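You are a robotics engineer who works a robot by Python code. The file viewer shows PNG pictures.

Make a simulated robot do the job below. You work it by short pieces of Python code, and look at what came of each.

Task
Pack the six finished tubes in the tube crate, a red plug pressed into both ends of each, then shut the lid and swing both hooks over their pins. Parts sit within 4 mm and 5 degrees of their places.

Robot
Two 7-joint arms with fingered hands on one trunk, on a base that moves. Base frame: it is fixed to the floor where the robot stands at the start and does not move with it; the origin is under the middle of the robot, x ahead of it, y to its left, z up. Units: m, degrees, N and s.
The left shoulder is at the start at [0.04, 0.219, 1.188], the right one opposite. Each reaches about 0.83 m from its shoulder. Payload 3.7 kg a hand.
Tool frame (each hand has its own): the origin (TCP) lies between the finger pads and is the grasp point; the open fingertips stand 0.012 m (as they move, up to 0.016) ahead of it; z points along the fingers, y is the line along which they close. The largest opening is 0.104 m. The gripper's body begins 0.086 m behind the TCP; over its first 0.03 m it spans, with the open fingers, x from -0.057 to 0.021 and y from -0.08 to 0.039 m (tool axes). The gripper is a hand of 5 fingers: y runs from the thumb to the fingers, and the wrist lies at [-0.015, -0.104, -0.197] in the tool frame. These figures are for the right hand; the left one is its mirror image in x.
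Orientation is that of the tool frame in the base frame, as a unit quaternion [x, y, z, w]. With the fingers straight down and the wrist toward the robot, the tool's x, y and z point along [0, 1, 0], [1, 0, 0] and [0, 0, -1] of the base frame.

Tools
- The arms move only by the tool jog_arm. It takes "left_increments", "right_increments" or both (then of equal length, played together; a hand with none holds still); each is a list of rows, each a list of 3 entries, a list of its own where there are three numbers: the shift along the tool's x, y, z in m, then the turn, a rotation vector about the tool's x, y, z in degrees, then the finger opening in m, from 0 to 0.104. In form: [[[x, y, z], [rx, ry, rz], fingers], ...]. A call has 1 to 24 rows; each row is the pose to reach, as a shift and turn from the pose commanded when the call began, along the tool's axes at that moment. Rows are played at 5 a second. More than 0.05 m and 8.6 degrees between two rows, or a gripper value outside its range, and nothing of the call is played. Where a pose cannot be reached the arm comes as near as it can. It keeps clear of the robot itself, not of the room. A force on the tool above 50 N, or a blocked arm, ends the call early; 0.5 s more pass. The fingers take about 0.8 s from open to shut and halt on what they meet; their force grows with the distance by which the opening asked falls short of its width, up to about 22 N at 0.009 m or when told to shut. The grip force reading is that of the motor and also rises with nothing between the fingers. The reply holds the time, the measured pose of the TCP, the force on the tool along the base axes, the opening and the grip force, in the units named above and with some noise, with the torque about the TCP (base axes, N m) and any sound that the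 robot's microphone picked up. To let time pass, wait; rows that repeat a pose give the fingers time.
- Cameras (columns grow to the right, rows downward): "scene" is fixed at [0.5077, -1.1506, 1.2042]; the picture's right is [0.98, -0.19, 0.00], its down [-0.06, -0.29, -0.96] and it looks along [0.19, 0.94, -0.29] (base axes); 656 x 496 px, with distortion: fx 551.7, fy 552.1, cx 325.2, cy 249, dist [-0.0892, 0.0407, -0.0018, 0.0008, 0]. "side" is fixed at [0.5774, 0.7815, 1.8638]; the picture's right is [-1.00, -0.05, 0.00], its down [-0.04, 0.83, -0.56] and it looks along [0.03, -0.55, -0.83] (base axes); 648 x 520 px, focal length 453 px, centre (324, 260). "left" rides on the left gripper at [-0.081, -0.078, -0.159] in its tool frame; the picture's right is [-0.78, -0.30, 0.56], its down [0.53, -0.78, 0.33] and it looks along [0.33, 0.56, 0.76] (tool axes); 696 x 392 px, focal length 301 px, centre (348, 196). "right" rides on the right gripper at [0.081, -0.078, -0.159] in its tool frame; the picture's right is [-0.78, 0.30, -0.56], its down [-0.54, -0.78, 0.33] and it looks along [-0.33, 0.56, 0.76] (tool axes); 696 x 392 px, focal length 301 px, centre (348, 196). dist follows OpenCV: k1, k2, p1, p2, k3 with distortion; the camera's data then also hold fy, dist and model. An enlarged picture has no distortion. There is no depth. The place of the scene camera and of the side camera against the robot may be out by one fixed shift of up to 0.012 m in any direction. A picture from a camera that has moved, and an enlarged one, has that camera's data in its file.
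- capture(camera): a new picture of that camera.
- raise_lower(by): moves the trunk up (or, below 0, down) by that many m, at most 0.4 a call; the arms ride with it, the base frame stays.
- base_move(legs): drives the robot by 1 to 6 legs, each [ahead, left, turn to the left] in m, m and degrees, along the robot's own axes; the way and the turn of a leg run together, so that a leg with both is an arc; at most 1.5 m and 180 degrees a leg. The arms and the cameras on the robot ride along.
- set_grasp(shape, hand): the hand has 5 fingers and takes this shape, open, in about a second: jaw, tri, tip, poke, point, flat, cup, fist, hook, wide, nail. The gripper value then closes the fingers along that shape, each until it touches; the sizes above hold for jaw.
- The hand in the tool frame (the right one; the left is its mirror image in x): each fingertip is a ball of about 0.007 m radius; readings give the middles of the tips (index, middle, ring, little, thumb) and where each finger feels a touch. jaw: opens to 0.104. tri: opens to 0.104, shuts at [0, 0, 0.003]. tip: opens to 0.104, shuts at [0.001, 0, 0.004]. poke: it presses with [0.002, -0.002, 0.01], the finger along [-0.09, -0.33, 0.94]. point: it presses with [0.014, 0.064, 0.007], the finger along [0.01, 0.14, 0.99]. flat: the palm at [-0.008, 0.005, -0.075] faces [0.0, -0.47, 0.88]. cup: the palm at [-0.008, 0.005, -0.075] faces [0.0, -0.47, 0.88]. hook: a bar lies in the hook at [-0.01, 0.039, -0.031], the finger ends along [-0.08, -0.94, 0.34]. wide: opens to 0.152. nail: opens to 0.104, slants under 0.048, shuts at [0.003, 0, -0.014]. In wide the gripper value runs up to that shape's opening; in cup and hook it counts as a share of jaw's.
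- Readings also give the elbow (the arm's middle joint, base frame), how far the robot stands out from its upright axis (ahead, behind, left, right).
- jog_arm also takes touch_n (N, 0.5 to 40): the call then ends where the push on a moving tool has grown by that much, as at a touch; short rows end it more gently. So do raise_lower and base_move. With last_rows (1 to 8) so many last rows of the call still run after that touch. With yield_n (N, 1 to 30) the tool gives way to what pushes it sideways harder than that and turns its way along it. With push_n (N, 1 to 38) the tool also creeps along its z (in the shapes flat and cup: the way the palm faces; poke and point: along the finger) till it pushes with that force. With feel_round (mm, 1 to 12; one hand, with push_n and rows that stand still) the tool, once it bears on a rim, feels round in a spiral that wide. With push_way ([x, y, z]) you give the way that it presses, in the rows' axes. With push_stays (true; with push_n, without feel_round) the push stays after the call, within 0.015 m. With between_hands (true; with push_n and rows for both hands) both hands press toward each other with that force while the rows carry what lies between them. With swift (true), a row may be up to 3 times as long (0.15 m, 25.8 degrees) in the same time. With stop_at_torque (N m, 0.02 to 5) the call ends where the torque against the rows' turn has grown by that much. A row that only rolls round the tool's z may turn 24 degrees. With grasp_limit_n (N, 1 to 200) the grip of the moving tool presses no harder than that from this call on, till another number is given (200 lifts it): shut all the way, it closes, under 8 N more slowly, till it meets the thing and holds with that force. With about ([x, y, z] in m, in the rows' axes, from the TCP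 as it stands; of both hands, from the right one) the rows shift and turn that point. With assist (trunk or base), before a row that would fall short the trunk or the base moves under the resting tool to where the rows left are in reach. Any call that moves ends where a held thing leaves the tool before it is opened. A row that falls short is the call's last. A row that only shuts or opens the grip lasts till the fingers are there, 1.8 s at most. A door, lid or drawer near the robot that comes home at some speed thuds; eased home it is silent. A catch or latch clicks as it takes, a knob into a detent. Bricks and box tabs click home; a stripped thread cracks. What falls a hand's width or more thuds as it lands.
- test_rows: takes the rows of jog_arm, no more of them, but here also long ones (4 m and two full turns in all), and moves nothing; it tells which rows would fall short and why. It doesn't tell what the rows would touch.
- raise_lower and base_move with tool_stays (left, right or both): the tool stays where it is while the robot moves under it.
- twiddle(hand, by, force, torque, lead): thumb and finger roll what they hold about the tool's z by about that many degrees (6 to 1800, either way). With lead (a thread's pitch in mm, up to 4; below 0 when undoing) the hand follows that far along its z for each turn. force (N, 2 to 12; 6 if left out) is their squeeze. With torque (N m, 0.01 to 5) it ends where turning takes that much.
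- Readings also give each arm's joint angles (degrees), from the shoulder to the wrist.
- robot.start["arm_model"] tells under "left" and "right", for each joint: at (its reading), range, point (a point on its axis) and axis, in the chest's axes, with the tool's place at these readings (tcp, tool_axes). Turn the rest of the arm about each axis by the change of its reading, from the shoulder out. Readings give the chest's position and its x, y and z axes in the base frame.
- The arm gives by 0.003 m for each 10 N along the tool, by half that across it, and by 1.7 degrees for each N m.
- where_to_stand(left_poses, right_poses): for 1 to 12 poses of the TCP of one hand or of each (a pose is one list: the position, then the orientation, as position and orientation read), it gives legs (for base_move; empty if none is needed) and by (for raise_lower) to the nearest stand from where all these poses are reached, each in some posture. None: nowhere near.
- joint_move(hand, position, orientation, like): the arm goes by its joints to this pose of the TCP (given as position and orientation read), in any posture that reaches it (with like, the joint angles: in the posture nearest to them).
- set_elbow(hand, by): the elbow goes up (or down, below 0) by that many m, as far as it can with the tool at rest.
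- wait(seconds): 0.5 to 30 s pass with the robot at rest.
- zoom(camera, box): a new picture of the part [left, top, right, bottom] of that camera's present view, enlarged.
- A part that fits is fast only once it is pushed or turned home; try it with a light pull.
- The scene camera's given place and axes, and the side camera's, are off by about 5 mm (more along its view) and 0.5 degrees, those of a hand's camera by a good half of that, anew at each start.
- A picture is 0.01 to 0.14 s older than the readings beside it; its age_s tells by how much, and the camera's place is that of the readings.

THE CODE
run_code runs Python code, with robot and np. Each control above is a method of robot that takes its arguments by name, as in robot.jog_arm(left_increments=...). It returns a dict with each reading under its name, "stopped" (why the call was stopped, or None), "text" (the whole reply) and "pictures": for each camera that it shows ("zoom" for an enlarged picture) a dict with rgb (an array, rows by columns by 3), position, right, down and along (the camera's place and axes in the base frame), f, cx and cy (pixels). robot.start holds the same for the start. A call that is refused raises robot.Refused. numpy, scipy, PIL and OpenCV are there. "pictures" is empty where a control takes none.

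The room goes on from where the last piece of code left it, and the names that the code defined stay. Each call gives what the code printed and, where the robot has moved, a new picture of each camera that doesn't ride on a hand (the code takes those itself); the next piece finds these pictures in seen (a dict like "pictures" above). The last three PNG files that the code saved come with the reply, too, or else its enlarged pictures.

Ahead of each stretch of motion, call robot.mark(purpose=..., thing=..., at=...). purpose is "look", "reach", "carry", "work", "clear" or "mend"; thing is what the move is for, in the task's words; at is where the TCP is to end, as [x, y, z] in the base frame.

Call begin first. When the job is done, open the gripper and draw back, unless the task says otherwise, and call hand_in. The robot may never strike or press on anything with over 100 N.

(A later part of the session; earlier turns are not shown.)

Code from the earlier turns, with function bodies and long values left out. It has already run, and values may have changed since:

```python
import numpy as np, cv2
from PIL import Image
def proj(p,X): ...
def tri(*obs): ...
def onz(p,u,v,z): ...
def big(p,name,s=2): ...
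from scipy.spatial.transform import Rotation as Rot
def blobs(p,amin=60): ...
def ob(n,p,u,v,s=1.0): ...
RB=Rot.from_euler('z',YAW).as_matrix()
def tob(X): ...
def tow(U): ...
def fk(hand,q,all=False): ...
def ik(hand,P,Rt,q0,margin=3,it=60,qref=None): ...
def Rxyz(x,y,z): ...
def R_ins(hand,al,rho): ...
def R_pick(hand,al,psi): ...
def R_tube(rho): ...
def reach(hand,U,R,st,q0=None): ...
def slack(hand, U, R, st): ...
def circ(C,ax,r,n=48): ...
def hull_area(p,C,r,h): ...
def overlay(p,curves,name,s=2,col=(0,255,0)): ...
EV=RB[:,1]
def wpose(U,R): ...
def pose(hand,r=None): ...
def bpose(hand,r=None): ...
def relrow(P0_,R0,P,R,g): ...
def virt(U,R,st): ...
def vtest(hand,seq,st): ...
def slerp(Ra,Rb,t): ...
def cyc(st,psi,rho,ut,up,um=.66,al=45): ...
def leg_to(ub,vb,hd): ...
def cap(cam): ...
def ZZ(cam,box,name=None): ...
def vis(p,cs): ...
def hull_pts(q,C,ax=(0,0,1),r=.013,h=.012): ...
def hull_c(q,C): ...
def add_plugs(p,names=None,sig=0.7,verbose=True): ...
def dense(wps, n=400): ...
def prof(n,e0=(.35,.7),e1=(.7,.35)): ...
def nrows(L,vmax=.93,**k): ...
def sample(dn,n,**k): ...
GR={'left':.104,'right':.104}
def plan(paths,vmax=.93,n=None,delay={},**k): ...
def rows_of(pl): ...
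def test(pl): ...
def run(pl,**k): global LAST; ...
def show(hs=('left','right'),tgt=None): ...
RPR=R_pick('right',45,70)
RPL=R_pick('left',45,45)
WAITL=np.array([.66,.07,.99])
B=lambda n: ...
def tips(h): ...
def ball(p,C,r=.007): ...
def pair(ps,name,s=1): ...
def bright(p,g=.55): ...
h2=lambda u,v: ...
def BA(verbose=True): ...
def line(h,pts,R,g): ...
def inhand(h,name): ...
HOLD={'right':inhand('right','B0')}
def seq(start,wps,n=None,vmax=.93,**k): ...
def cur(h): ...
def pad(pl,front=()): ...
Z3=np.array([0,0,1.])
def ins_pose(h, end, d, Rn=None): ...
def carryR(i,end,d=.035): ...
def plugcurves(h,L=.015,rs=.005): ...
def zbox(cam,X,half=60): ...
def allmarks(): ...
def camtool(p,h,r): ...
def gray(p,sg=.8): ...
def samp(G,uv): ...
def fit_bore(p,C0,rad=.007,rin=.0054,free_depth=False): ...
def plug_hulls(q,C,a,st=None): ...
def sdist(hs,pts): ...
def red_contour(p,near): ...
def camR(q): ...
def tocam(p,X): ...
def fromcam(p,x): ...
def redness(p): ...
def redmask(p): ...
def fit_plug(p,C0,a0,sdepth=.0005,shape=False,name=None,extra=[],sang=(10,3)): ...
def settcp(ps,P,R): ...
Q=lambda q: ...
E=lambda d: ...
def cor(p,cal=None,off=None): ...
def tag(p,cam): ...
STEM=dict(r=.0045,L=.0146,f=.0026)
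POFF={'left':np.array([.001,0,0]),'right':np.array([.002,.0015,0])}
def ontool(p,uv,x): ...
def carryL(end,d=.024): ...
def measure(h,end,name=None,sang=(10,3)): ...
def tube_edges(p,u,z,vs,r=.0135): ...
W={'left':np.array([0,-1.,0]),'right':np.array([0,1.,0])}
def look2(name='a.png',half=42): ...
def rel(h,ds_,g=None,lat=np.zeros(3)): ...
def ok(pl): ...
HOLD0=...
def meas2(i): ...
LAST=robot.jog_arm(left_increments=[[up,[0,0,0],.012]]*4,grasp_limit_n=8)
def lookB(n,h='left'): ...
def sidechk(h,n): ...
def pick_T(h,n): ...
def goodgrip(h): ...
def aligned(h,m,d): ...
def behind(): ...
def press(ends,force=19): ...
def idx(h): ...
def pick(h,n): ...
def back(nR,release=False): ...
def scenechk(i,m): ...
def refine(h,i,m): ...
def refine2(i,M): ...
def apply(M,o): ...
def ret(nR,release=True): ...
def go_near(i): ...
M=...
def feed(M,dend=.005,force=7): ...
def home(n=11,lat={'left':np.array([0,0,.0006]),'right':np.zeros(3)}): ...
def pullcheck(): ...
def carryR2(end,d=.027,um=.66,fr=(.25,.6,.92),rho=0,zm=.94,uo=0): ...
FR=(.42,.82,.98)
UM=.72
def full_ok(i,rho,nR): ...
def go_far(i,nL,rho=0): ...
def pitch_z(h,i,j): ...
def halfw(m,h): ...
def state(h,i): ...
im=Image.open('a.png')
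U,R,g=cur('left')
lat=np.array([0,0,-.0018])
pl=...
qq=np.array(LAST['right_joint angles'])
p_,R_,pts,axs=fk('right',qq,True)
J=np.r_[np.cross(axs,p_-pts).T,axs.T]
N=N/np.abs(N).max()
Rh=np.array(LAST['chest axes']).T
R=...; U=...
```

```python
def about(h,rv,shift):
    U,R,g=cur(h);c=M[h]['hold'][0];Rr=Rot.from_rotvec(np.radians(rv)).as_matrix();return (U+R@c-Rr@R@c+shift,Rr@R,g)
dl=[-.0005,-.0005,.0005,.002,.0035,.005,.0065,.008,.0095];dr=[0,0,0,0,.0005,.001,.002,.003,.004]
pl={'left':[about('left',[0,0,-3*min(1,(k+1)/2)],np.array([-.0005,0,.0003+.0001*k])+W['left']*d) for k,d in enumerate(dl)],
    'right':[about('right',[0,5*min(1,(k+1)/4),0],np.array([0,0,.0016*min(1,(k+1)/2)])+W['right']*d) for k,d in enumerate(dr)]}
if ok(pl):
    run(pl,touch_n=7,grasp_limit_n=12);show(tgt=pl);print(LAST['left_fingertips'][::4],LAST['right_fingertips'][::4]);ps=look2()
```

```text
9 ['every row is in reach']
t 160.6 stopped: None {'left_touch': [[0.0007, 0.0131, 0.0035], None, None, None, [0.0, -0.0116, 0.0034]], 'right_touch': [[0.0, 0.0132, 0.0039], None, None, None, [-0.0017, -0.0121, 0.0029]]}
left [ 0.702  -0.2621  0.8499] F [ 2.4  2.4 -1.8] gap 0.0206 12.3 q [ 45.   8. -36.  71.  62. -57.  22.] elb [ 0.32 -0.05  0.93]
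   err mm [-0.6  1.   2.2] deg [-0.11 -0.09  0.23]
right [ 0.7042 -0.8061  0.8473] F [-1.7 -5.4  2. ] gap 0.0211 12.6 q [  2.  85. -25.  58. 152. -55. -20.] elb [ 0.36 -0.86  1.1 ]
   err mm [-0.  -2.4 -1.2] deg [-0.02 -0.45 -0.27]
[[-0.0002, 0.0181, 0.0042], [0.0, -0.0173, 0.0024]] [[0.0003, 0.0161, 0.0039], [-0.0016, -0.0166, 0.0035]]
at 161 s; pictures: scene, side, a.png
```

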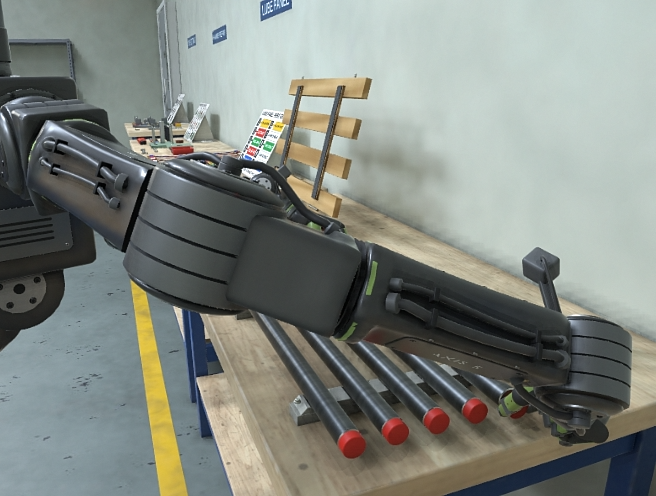

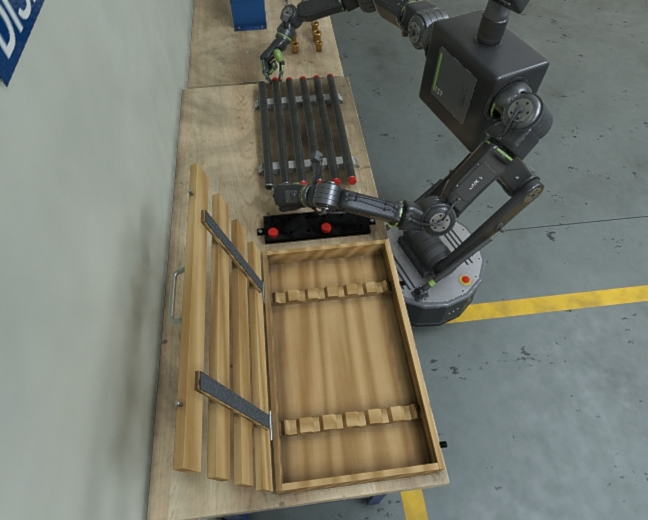

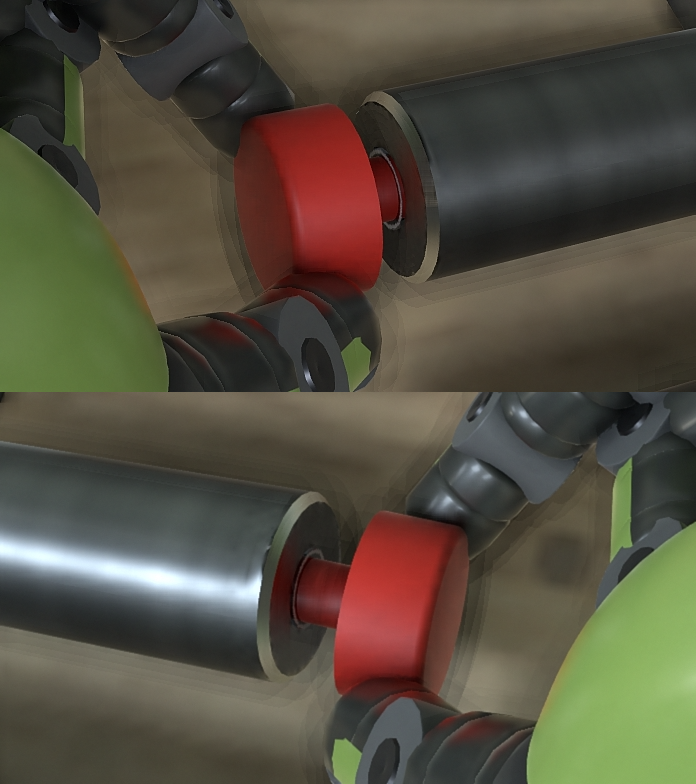

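```python
pl={'left':rel('left',[0,0,.001,.002,.003,.004],lat=np.array([.001,0,-.0008])),'right':rel('right',[-.0005,0,.0015,.003,.0045,.006],lat=np.array([-.0008,0,.0022]))}
run(pl,touch_n=7);show(tgt=pl);print(LAST['left_fingertips'][::4],LAST['right_fingertips'][::4]);ps=look2()
```

```text
t 162.1 stopped: None {'left_touch': [[0.0003, 0.0125, 0.005], None, None, None, [0.0015, -0.0113, 0.0029]], 'right_touch': [[0.0001, 0.014, 0.0039], None, None, None, [-0.0018, -0.0121, 0.003]]}
left [ 0.7039 -0.2627  0.849 ] F [0.5 6.8 0.2] gap 0.0211 12.0 q [ 45.   8. -36.  71.  61. -57.  23.] elb [ 0.32 -0.05  0.92]
   err mm [ 0.9  3.4 -0.1] deg [-0.01 -0.15  0.06]
right [ 0.705  -0.8025  0.8494] F [ 0.5 -7.7  0.2] gap 0.0211 11.9 q [  1.  86. -25.  60. 154. -54. -21.] elb [ 0.36 -0.87  1.11]
   err mm [ 1.6 -2.4 -0.1] deg [-0.18  0.05 -0.06]
[[0.0005, 0.0167, 0.0044], [0.0008, -0.0172, 0.0013]] [[0.0003, 0.0161, 0.0039], [-0.0019, -0.0168, 0.0021]]
at 162 s; pictures: scene, side, a.png
```

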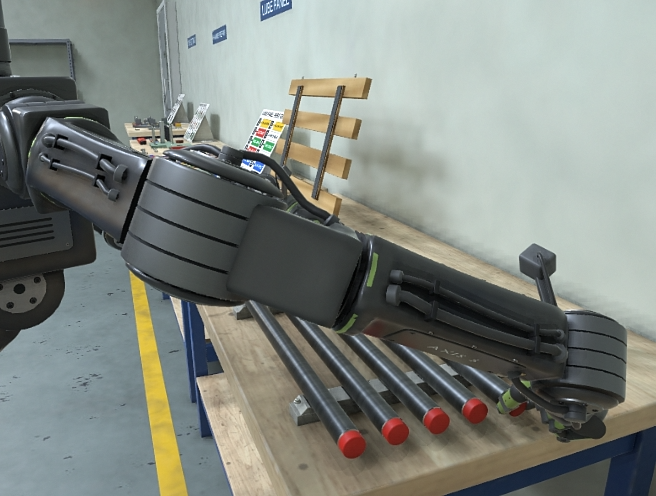

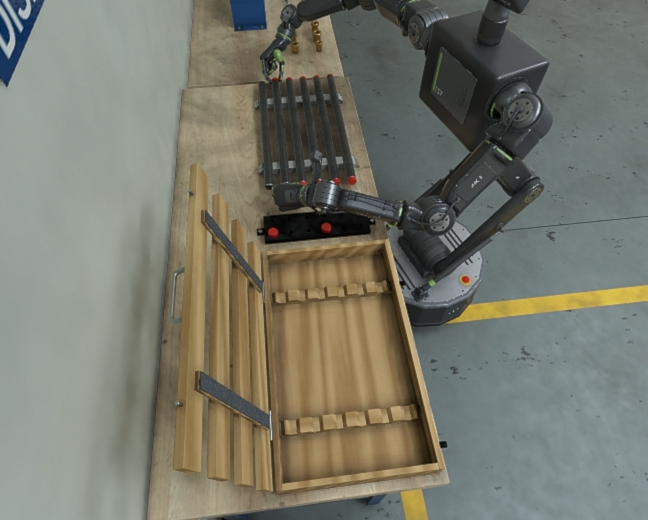

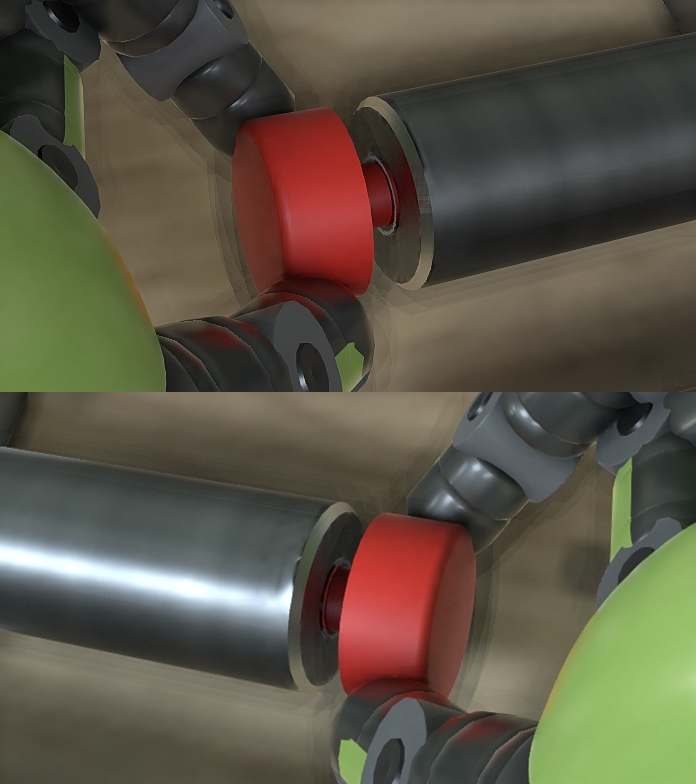

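```python
st_=np.arange(1,10)*.0014
pl={h:rel(h,st_) for h in ('left','right')}
run(pl,touch_n=8.5,grasp_limit_n=13);show(tgt=pl);print(LAST['left_fingertips'][::4],LAST['right_fingertips'][::4]);ps=look2()
```

```text
t 164.7 stopped: stopped in row 9 (left hand): the force on the tool changed by as much as was asked; the commanded pose now lies on the row's line, as far along as the tool got {'left_touch': [[0.0002, 0.012, 0.0037], None, None, None, [-0.0015, -0.0116, 0.0029]], 'right_touch': [[0.0, 0.0141, 0.005], None, None, None, [-0.0001, -0.0118, 0.003]], 'heard': 'snap, snap'}
left [ 0.7038 -0.2684  0.8482] F [ 1.   3.4 -0.2] gap 0.0212 12.8 q [ 45.   7. -36.  71.  60. -57.  24.] elb [ 0.32 -0.06  0.92]
   err mm [-0.2  6.8 -0.8] deg [0.03 0.03 0.07]
right [ 0.7045 -0.7956  0.8499] F [ 1.6 -4.8  0.3] gap 0.0211 12.3 q [ -1.  88. -26.  62. 156. -52. -21.] elb [ 0.36 -0.87  1.11]
   err mm [-0.5 -5.7  0.5] deg [-0.04 -0.02 -0.36]
[[0.0005, 0.0167, 0.0044], [-0.0008, -0.0172, 0.0033]] [[0.0011, 0.0176, 0.0041], [0.0001, -0.0172, 0.0026]]
at 165 s; pictures: scene, side, a.png
```

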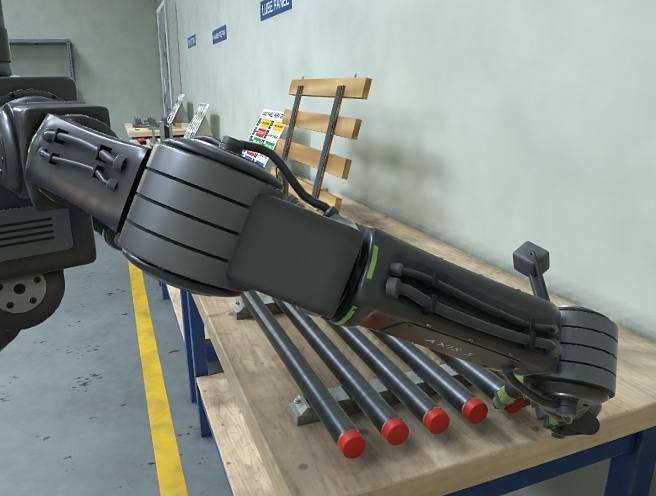

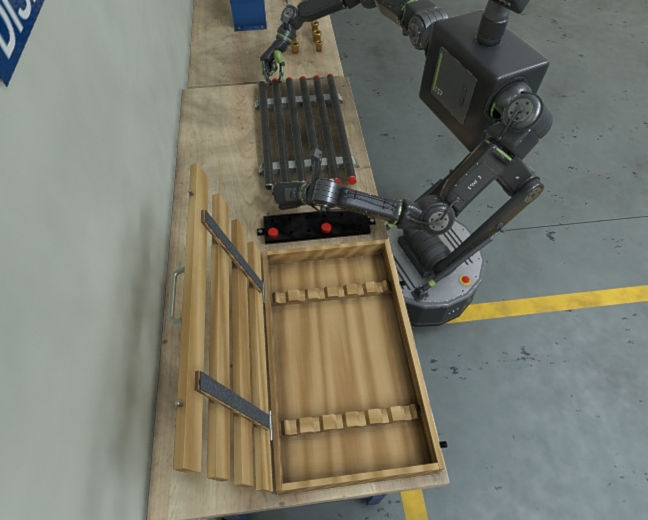

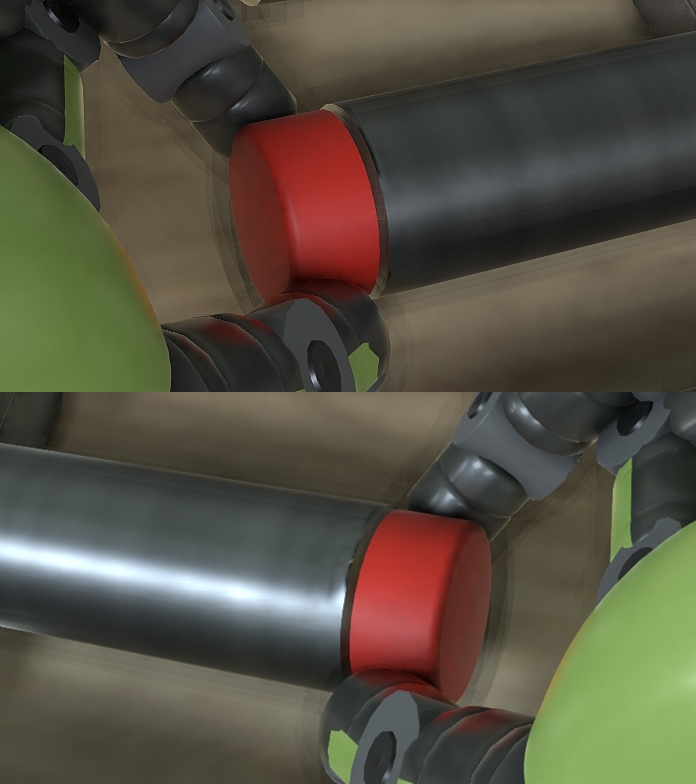

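```python
def ret(nR,release=True):
    pl={}
    for h in ('left','right'):
        U,R,g=cur(h);dz=min(0,tob(LAST[h+'_wrist_force'])[2])*.0005;U1=U+W[h]*.002+Z3*dz;G=.0355
        pre=[(U1,R,.02),(U1,R,G),(U1-W[h]*.002+Z3*.001,R,G),(U-W[h]*.006+Z3*.012,R,G)]
        if h=='right':
            T=pick_T(h,nR)+Z3*.03;ut=U[0]
            w=[(U+[0,-.008,.04],R,G),([(UM+ut)/2,-.74,.92],slerp(RPR,R,FR[2]),G),([UM,-.55,.94],slerp(RPR,R,FR[1]),G),([UM-.05,-.33,.935],slerp(RPR,R,FR[0]),G),(T+[.008,-.028,.022],slerp(RPR,R,.04),G),(T,RPR,G)]
            pl[h]=pre+seq(pre[-1],w,e0=(.6,),vmax=.975)
        else:
            w=[(U+[0,.010,.045],R,G),([(U[0]+WAITL[0])/2,-.11,.96],slerp(R,RPL,.5),G),(WAITL,RPL,G)]
            pl[h]=pre+seq(pre[-1],w,e0=(.5,),vmax=.85)
    return pad(pl)
if pullcheck() and back('A2',release=True) and pick('right','A2'):
    HOLD['right']=HOLD0['right']
    for rho in (-6,-12,-16): print(rho,full_ok(5,rho,'A2'))
    Rh=np.array(LAST['chest axes']).T
    for rho in (-6,-12,-16):
        T,RT=ins_pose('right',B('F5'),.027,R_ins('right',45,rho));print(rho,*ik('right',(tow(T)-LAST['chest position'])@Rh,Rh.T@RB@RT,[28,80,-57,45,160,-57,-32],margin=0))
```

```text
t 166.2 stopped: None {'left_touch': [[-0.0014, 0.0134, 0.0045], None, None, None, [-0.0026, -0.0118, 0.003]], 'right_touch': [[0.0005, 0.013, 0.0034], None, None, None, [0.0024, -0.012, 0.0025]]}
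left [ 0.7015 -0.2667  0.8483] F [-0.2 -4.   1.1] gap 0.0212 12.9 q [ 45.   8. -36.  70.  62. -57.  22.] elb [ 0.32 -0.05  0.92]
right [ 0.7035 -0.7965  0.8475] F [2.7 3.6 2.6] gap 0.0212 13.4 q [  1.  86. -25.  60. 153. -54. -20.] elb [ 0.36 -0.87  1.11]
pull -4.026570632342237 3.5988972201894804
24 ['every row is in reach']
t 172.9 stopped: None {}
left [0.6606 0.0731 0.9883] F [-0.1 -0.1  0.4] gap 0.0361 0.0 q [ 59.  46. -43.  95.  54. -60. -42.] elb [0.23 0.12 1.03]
   err mm [ 0.6  3.1 -1.7] deg [-0.14 -0.02  0.29]
right [ 0.6028 -0.1095  0.8773] F [ 0.3 -0.1 -0.3] gap 0.036 0.0 q [ 67.  -2. -86.  88.  12. -84.  22.] elb [ 0.51 -0.45  1.01]
   err mm [ 1.4 -1.  -2. ] deg [-0.05 -0.09 -0.29]
t 174.9 stopped: None {'right_touch': [[0.001, 0.0114, 0.004], None, None, None, [-0.0003, -0.0131, 0.0025]]}
right [ 0.6025 -0.1111  0.8501] F [-0.5  0.3  0.4] gap 0.0235 5.6 q [ 65.  -2. -87.  86.   9. -82.  23.] elb [ 0.5  -0.45  1.  ]
   err mm [ 1.  -2.5  0.8] deg [-0.14 -0.17  0.18]
[[0.0001, 0.0176, 0.0046], [0.0003, -0.0191, 0.0023]]
-6 (23, 21, ['every row is in reach'])
-12 (23, 21, ['right hand would fall short: row 13 (row 13: the arm is stretched; short by 0.007 m and 0.0 degrees; another posture of the arm reaches the last pose; with assist the robot looks for a place from which the rows are in reach)'])
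-16 (24, 21, ['right hand would fall short: row 11, 12, 13 (row 11: the arm is stretched; short by 0.006 m and 0.0 degrees; another posture of the arm reaches the last pose; with assist the robot looks for a place from which the rows are in reach)'])
-6 [ 48.677   69.201  -55.2622  24.0566 142.2393 -71.3515 -29.3249] 3.725827394218709e-05
-12 [ 60.5175  61.7091 -59.116    7.5264 132.0636 -80.4521 -28.6883] 0.0018215593498747732
-16 [ 54.7464  62.771  -33.5746  15.3057 108.0735 -82.2659 -20.4405] 0.018179326121802168
at 175 s; pictures: scene, side, c.png
```

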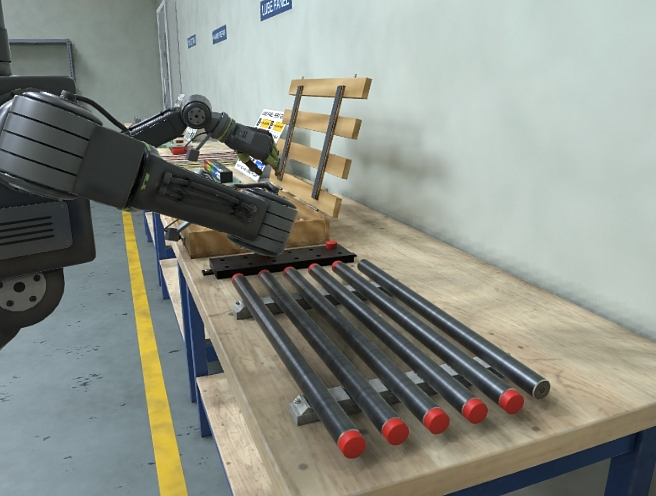

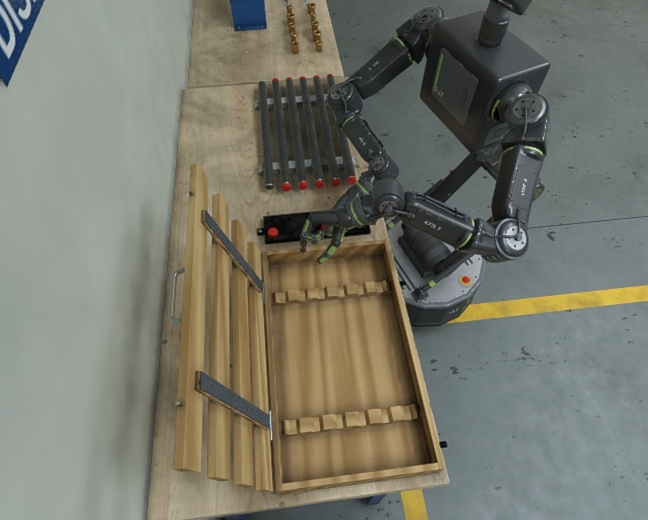

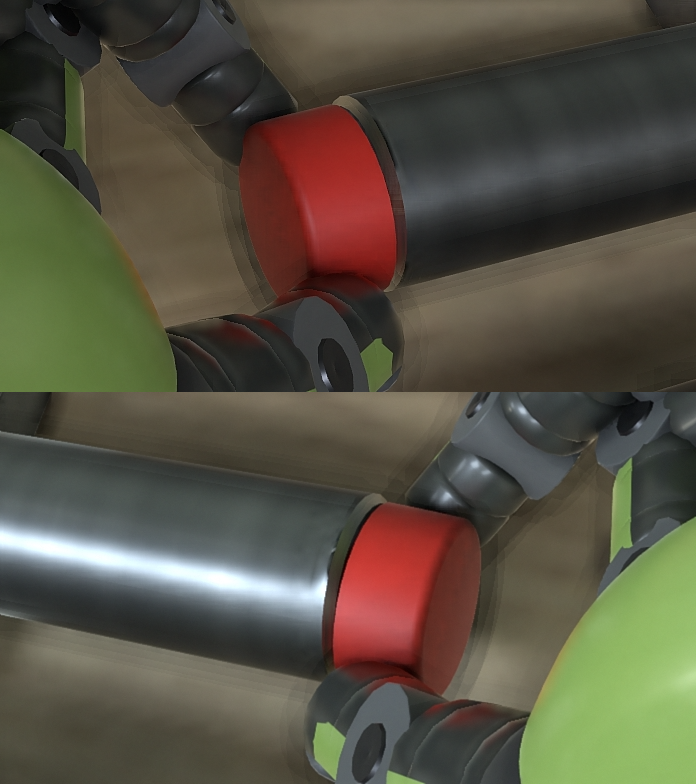

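```python
ZZ('scene',[320,360,560,470],'c.png')
POFF['left']=np.array([.0026,.0008,0])
if go_far(5,'A5',rho=-3) and pick('left','A5') and go_near(5):
    M=meas2(5);o=refine2(5,M)
```

```text
23 ['every row is in reach']
t 180.7 stopped: None {'right_touch': [[0.001, 0.0123, 0.0043], None, None, None, [-0.0001, -0.0125, 0.0029]]}
left [ 0.7528 -0.1107  0.8779] F [ 0.3  0.9 -1.2] gap 0.0361 0.2 q [ 56.  18. -54.  80.  25. -55. -26.] elb [0.33 0.   0.97]
   err mm [0.6 0.  0.2] deg [-0.14  0.07 -0.13]
right [ 0.7537 -0.8243  0.8459] F [ 0.6  0.8 -0.7] gap 0.0211 10.9 q [ 34.  73. -40.  35. 141. -66. -28.] elb [ 0.41 -0.83  1.06]
   err mm [-2.2  3.3 -2.3] deg [ 0.07 -0.12 -0.05]
t 183.1 stopped: None {'left_touch': [[0.0003, 0.0118, 0.004], None, None, None, [-0.0003, -0.0129, 0.003]], 'right_touch': [[0.0009, 0.014, 0.004], None, None, None, [0.0012, -0.0114, 0.0028]]}
left [ 0.752  -0.1105  0.85  ] F [ 0.3 -0.1  0.3] gap 0.0206 11.1 q [ 53.  17. -55.  78.  23. -51. -26.] elb [ 0.32 -0.    0.96]
   err mm [-0.2  0.3  0.3] deg [-0.11  0.13 -0.27]
[[0.0007, 0.0154, 0.0046], [0.0, -0.0183, 0.0033]]
17 ['every row is in reach']
t 187.0 stopped: None {'left_touch': [[0.0, 0.0115, 0.0044], None, None, None, [0.0001, -0.0136, 0.0028]], 'right_touch': [[0.0006, 0.0137, 0.0037], None, None, None, [0.0012, -0.0118, 0.0031]]}
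left [ 0.7542 -0.2441  0.8486] F [-0.2  0.3 -0.4] gap 0.0201 11.2 q [ 51.  -1. -24.  52.  58. -59.   9.] elb [ 0.35 -0.09  0.95]
   err mm [ 0.6 -0.9 -0.7] deg [ 0.35 -0.26  0.28]
right [ 0.7538 -0.8258  0.8462] F [ 0.3  0.  -0.6] gap 0.0211 10.6 q [ 34.  73. -40.  35. 141. -66. -28.] elb [ 0.41 -0.83  1.05]
left bore [ 0.7522 -0.2787  0.8485] 0.0054 0.5 head [ 0.7533 -0.2497  0.8474] axis [-0.0052 -0.9999 -0.0156] tip-bore mm [ 1.   8.4 -1.5] {'inl': 0.81, 'rms': 0.42, 'x': array([-0.64, -0.85,  0.15, -0.76, -0.25])}
right bore [ 0.7533 -0.7882  0.8464] 0.0054 0.5 head [ 0.7531 -0.8205  0.8441] axis [-0.0048  1.     -0.0033] tip-bore mm [ -0.2 -11.6  -2.4] {'inl': 0.78, 'rms': 0.46, 'x': array([-0.86, -0.11,  0.08,  0.4 , -0.12])}
left depth shift mm [-0.9  0.6  1.9] miss 0.5 0.53 -> tip-bore [0.1 9.1 0.4]
right depth shift mm [-0.3 -0.2  0.6] miss 1.3 0.72 -> tip-bore [ -0.5 -11.9  -1.7]
at 187 s; pictures: scene, side, c.png, a.png, b.png
```

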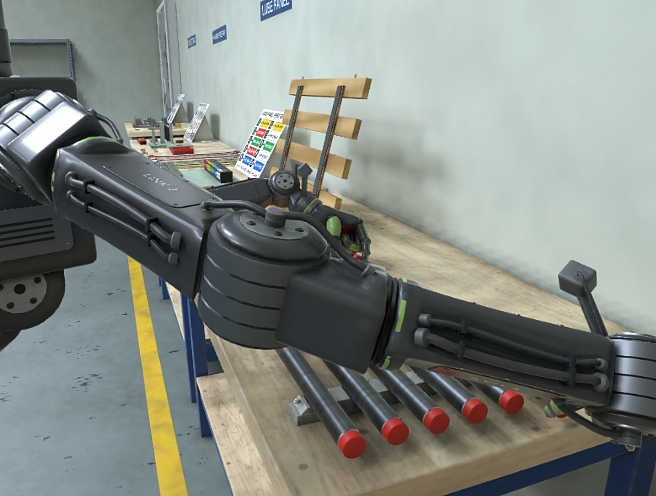

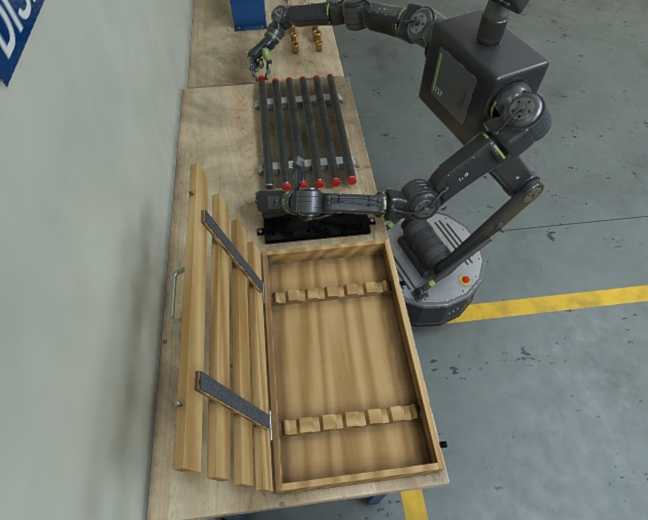

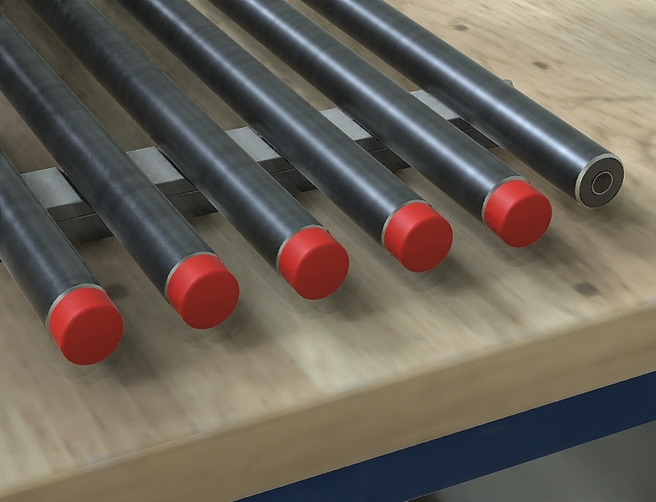

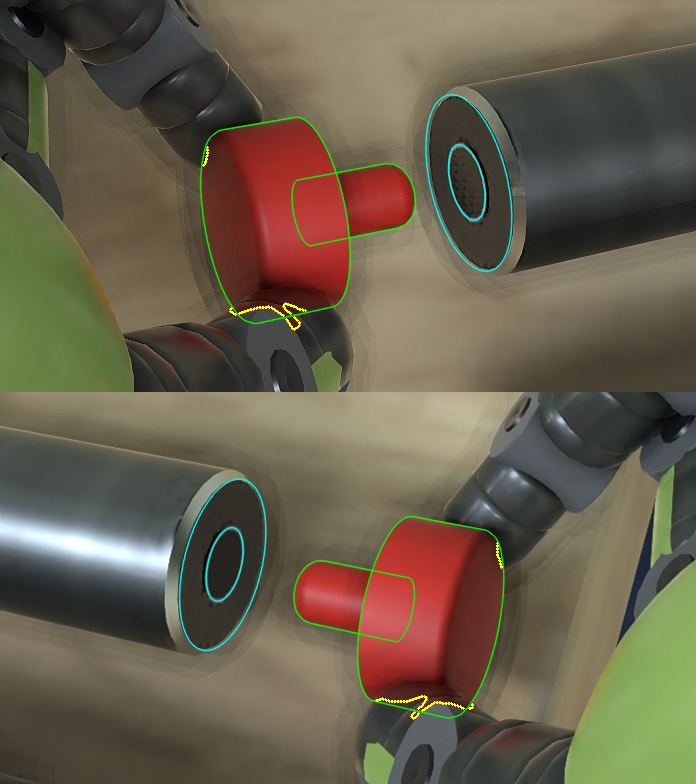

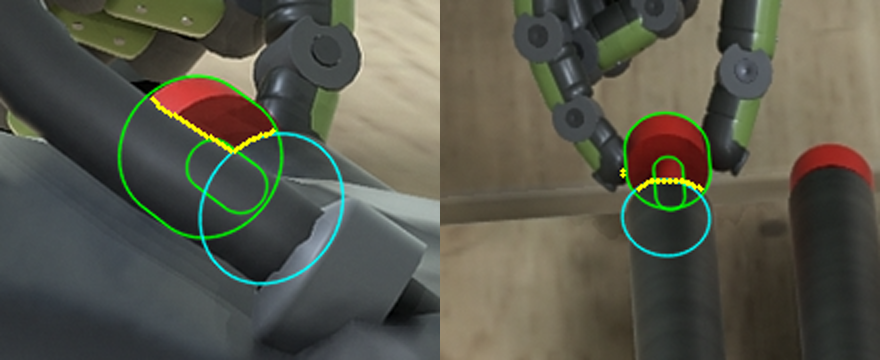

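```python
def feed(M,dend=.003,force=8):
    pl={}
    for h in M:
        d0=float((M[h]['bore']-M[h]['C'])@W[h]-.006)
        ds_=[min(d0,max(d0-.002,.020)),min(d0-.0005,max(d0-.005,.019)),.0175]+list(np.arange(.0155,dend-1e-6,-.00175))
        pl[h]=[]
        for d in ds_:
            U,R=aligned(h,M[h],d)
            k=np.clip((.012-d)/.006,0,1)
            if h=='left':
                c=M[h]['hold'][0];Rz=Rot.from_rotvec([0,0,np.radians(1.0*k)]).as_matrix();U=U+R@c-Rz@R@c+Z3*.001*k;R=Rz@R
            pl[h].append((U,R,GR[h]))
    if not ok(pl): return None
    robot.mark(purpose='work',thing='red plugs into the tube ends',at=list(tow(pl['left'][-1][0])))
    run(pl,touch_n=force,grasp_limit_n=12);show(tgt=pl);print(LAST['left_fingertips'][::4],LAST['right_fingertips'][::4]);return look2()
apply(M,o);ps=feed(M)
```

```text
11 ['every row is in reach']
t 189.7 stopped: None {'left_touch': [[-0.0002, 0.012, 0.0051], None, None, None, [0.0011, -0.013, 0.003]], 'right_touch': [[0.0001, 0.0133, 0.0042], None, None, None, [-0.0008, -0.013, 0.0027]]}
left [ 0.7545 -0.2621  0.8487] F [0.8 3.9 0.6] gap 0.0208 11.5 q [ 50.  -1. -29.  54.  59. -55.  14.] elb [ 0.35 -0.09  0.94]
   err mm [ 0.7  2.4 -0.2] deg [-0.28  0.23  0.16]
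right [ 0.7542 -0.8044  0.8492] F [ 0.2 -3.4  0. ] gap 0.0203 12.2 q [ 32.  77. -44.  45. 147. -58. -26.] elb [ 0.39 -0.85  1.07]
   err mm [-0.  -1.8  1.3] deg [-0.29  0.11  0.03]
[[0.0007, 0.0154, 0.0046], [0.0014, -0.0176, 0.0027]] [[0.0001, 0.0172, 0.003], [-0.0004, -0.0178, 0.002]]
at 190 s; pictures: scene, side, a.png
```

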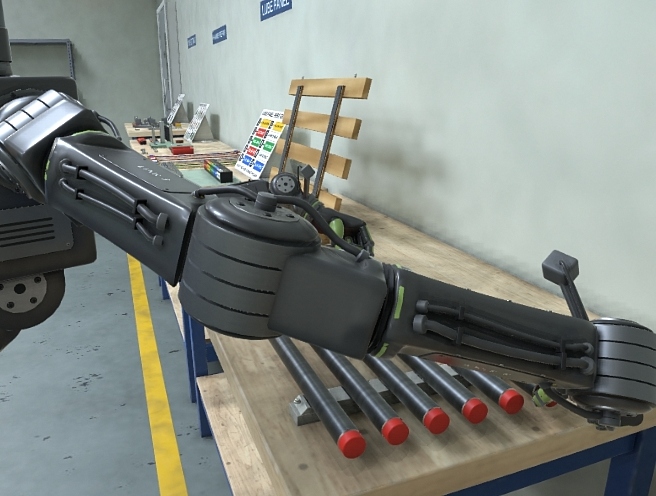

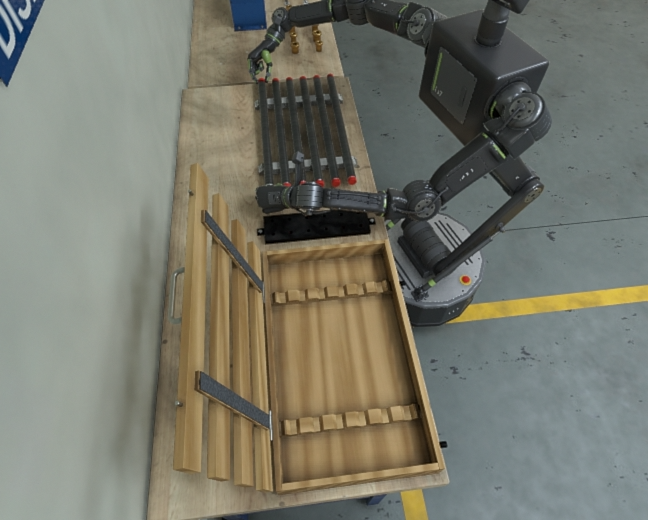

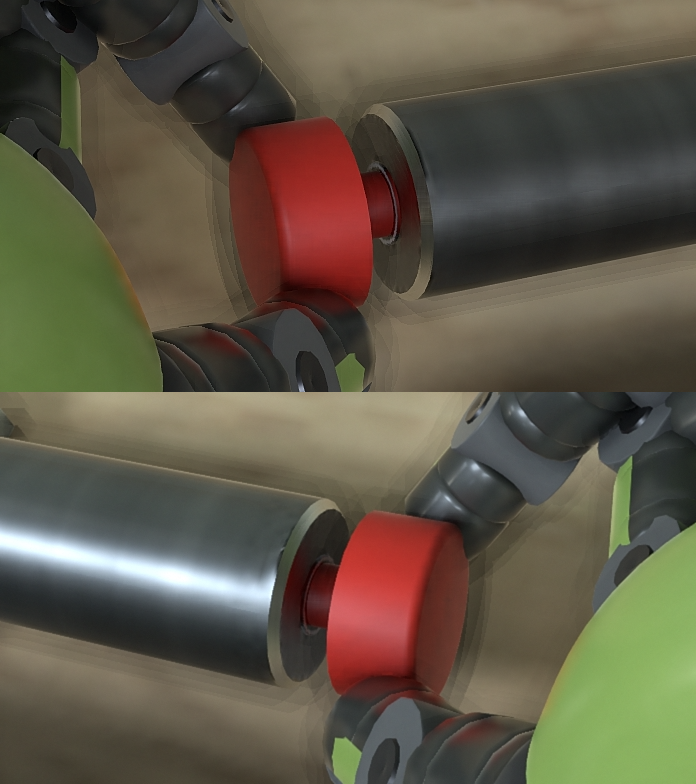

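```python
st_=np.arange(1,12)*.0014
pl={h:rel(h,st_,lat=np.array([0,0,.0004 if h=='left' else 0])) for h in ('left','right')}
run(pl,touch_n=11.5,grasp_limit_n=13);show(tgt=pl);ps=look2()
if LAST.get('heard')=='snap, snap': print(pullcheck())
```

```text
t 192.6 stopped: stopped in row 11 (left hand): the force on the tool changed by as much as was asked; the commanded pose now lies on the row's line, as far along as the tool got {'left_touch': [[-0.0013, 0.0125, 0.0039], None, None, None, [-0.0005, -0.0127, 0.0035]], 'right_touch': [[0.0012, 0.0129, 0.0024], None, None, None, [-0.0003, -0.0124, 0.0031]], 'heard': 'snap, snap'}
left [ 0.7552 -0.2685  0.8491] F [-1.8  3.7  1.4] gap 0.022 13.0 q [ 51.   1. -34.  54.  61. -53.  18.] elb [ 0.35 -0.09  0.95]
   err mm [0.7 9.1 0. ] deg [0.52 0.09 0.3 ]
right [ 0.754  -0.7971  0.849 ] F [-0.5 -3.5  0. ] gap 0.0216 13.1 q [ 29.  78. -44.  49. 148. -55. -25.] elb [ 0.39 -0.85  1.07]
   err mm [-0.2 -8.2 -0.2] deg [-0.24 -0.1  -0.57]
t 193.8 stopped: None {'left_touch': [[-0.0023, 0.0116, 0.004], None, None, None, [-0.0023, -0.0125, 0.0029]], 'right_touch': [[0.0008, 0.0124, 0.0039], None, None, None, [0.0024, -0.0122, 0.003]]}
left [ 0.7547 -0.2671  0.8489] F [ 1.2 -2.1 -1. ] gap 0.0218 12.8 q [ 51.   1. -34.  54.  62. -53.  16.] elb [ 0.35 -0.09  0.95]
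right [ 0.7535 -0.7997  0.8488] F [-0.7  3.5  0.8] gap 0.0216 13.1 q [ 30.  77. -43.  46. 148. -58. -26.] elb [ 0.39 -0.85  1.07]
pull -2.128596123499704 3.473744832996574
True
at 194 s; pictures: scene, side, a.png, c.png
```

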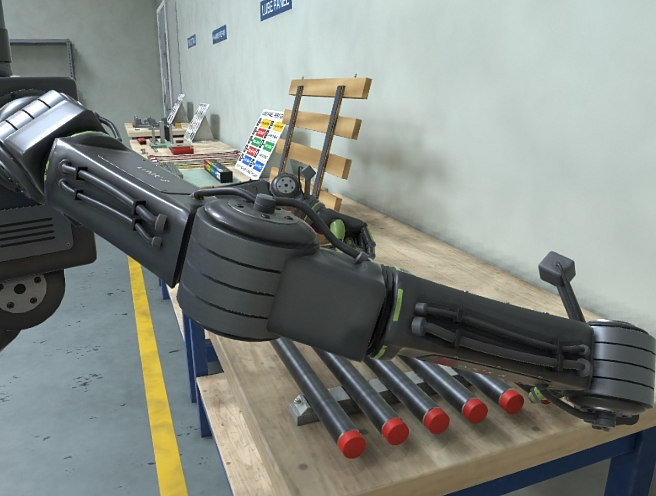

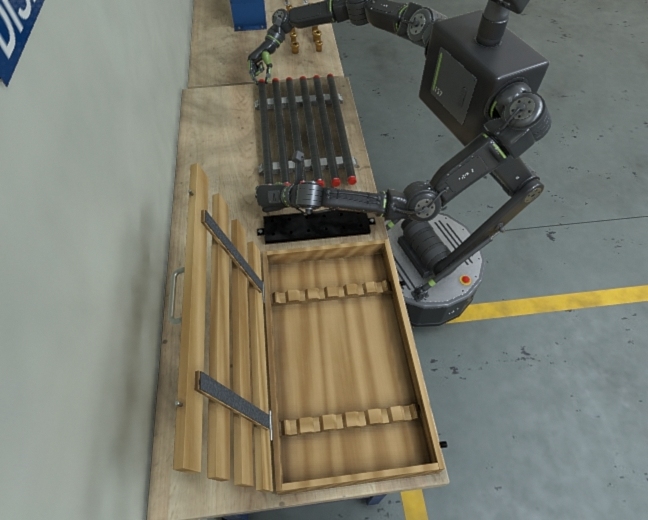

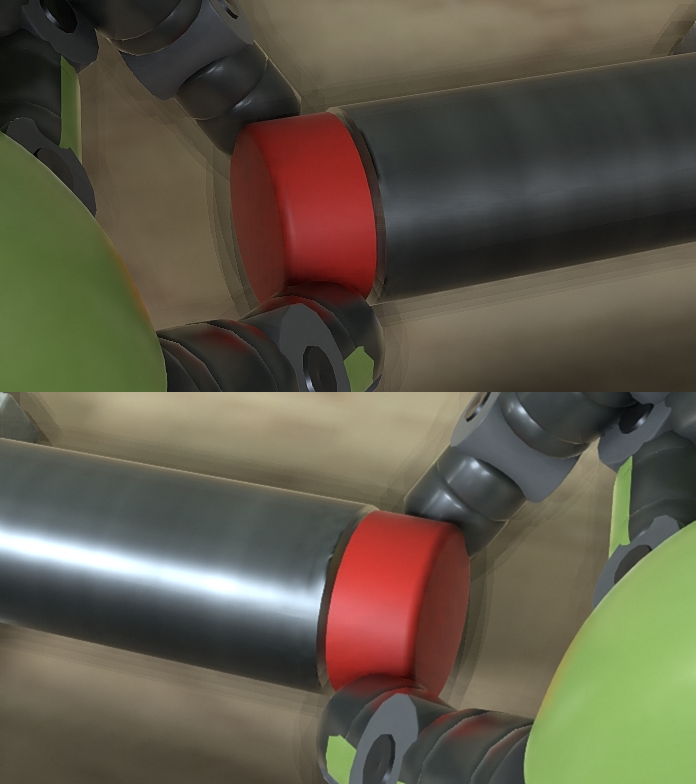

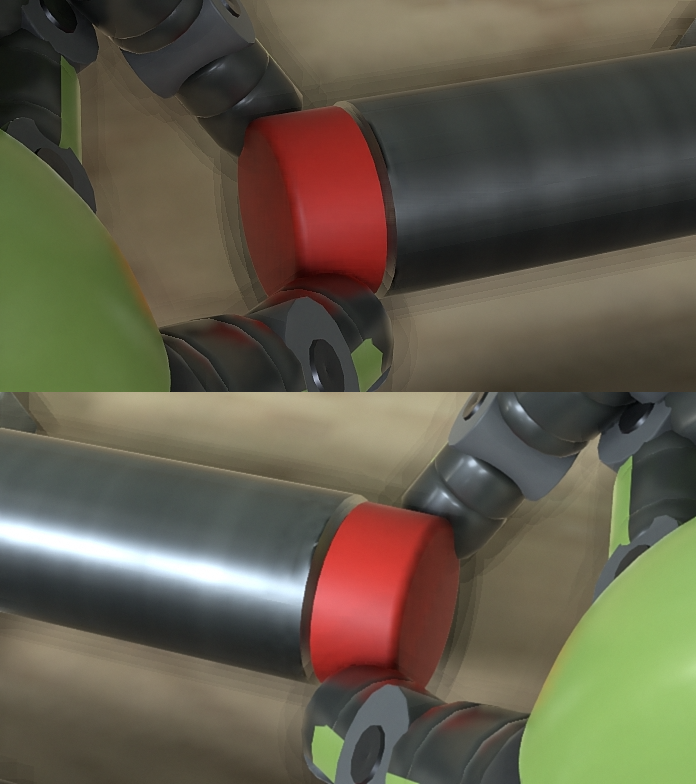

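```python
K1=ZZ('side',[262,262,400,320]);K2=ZZ('side',[272,385,430,450]);K3=ZZ('scene',[165,178,285,222])
big(K1,'a.png');big(K2,'b.png');big(K3,'c.png')
```

```text
at 194 s; pictures: a.png, b.png, c.png
```

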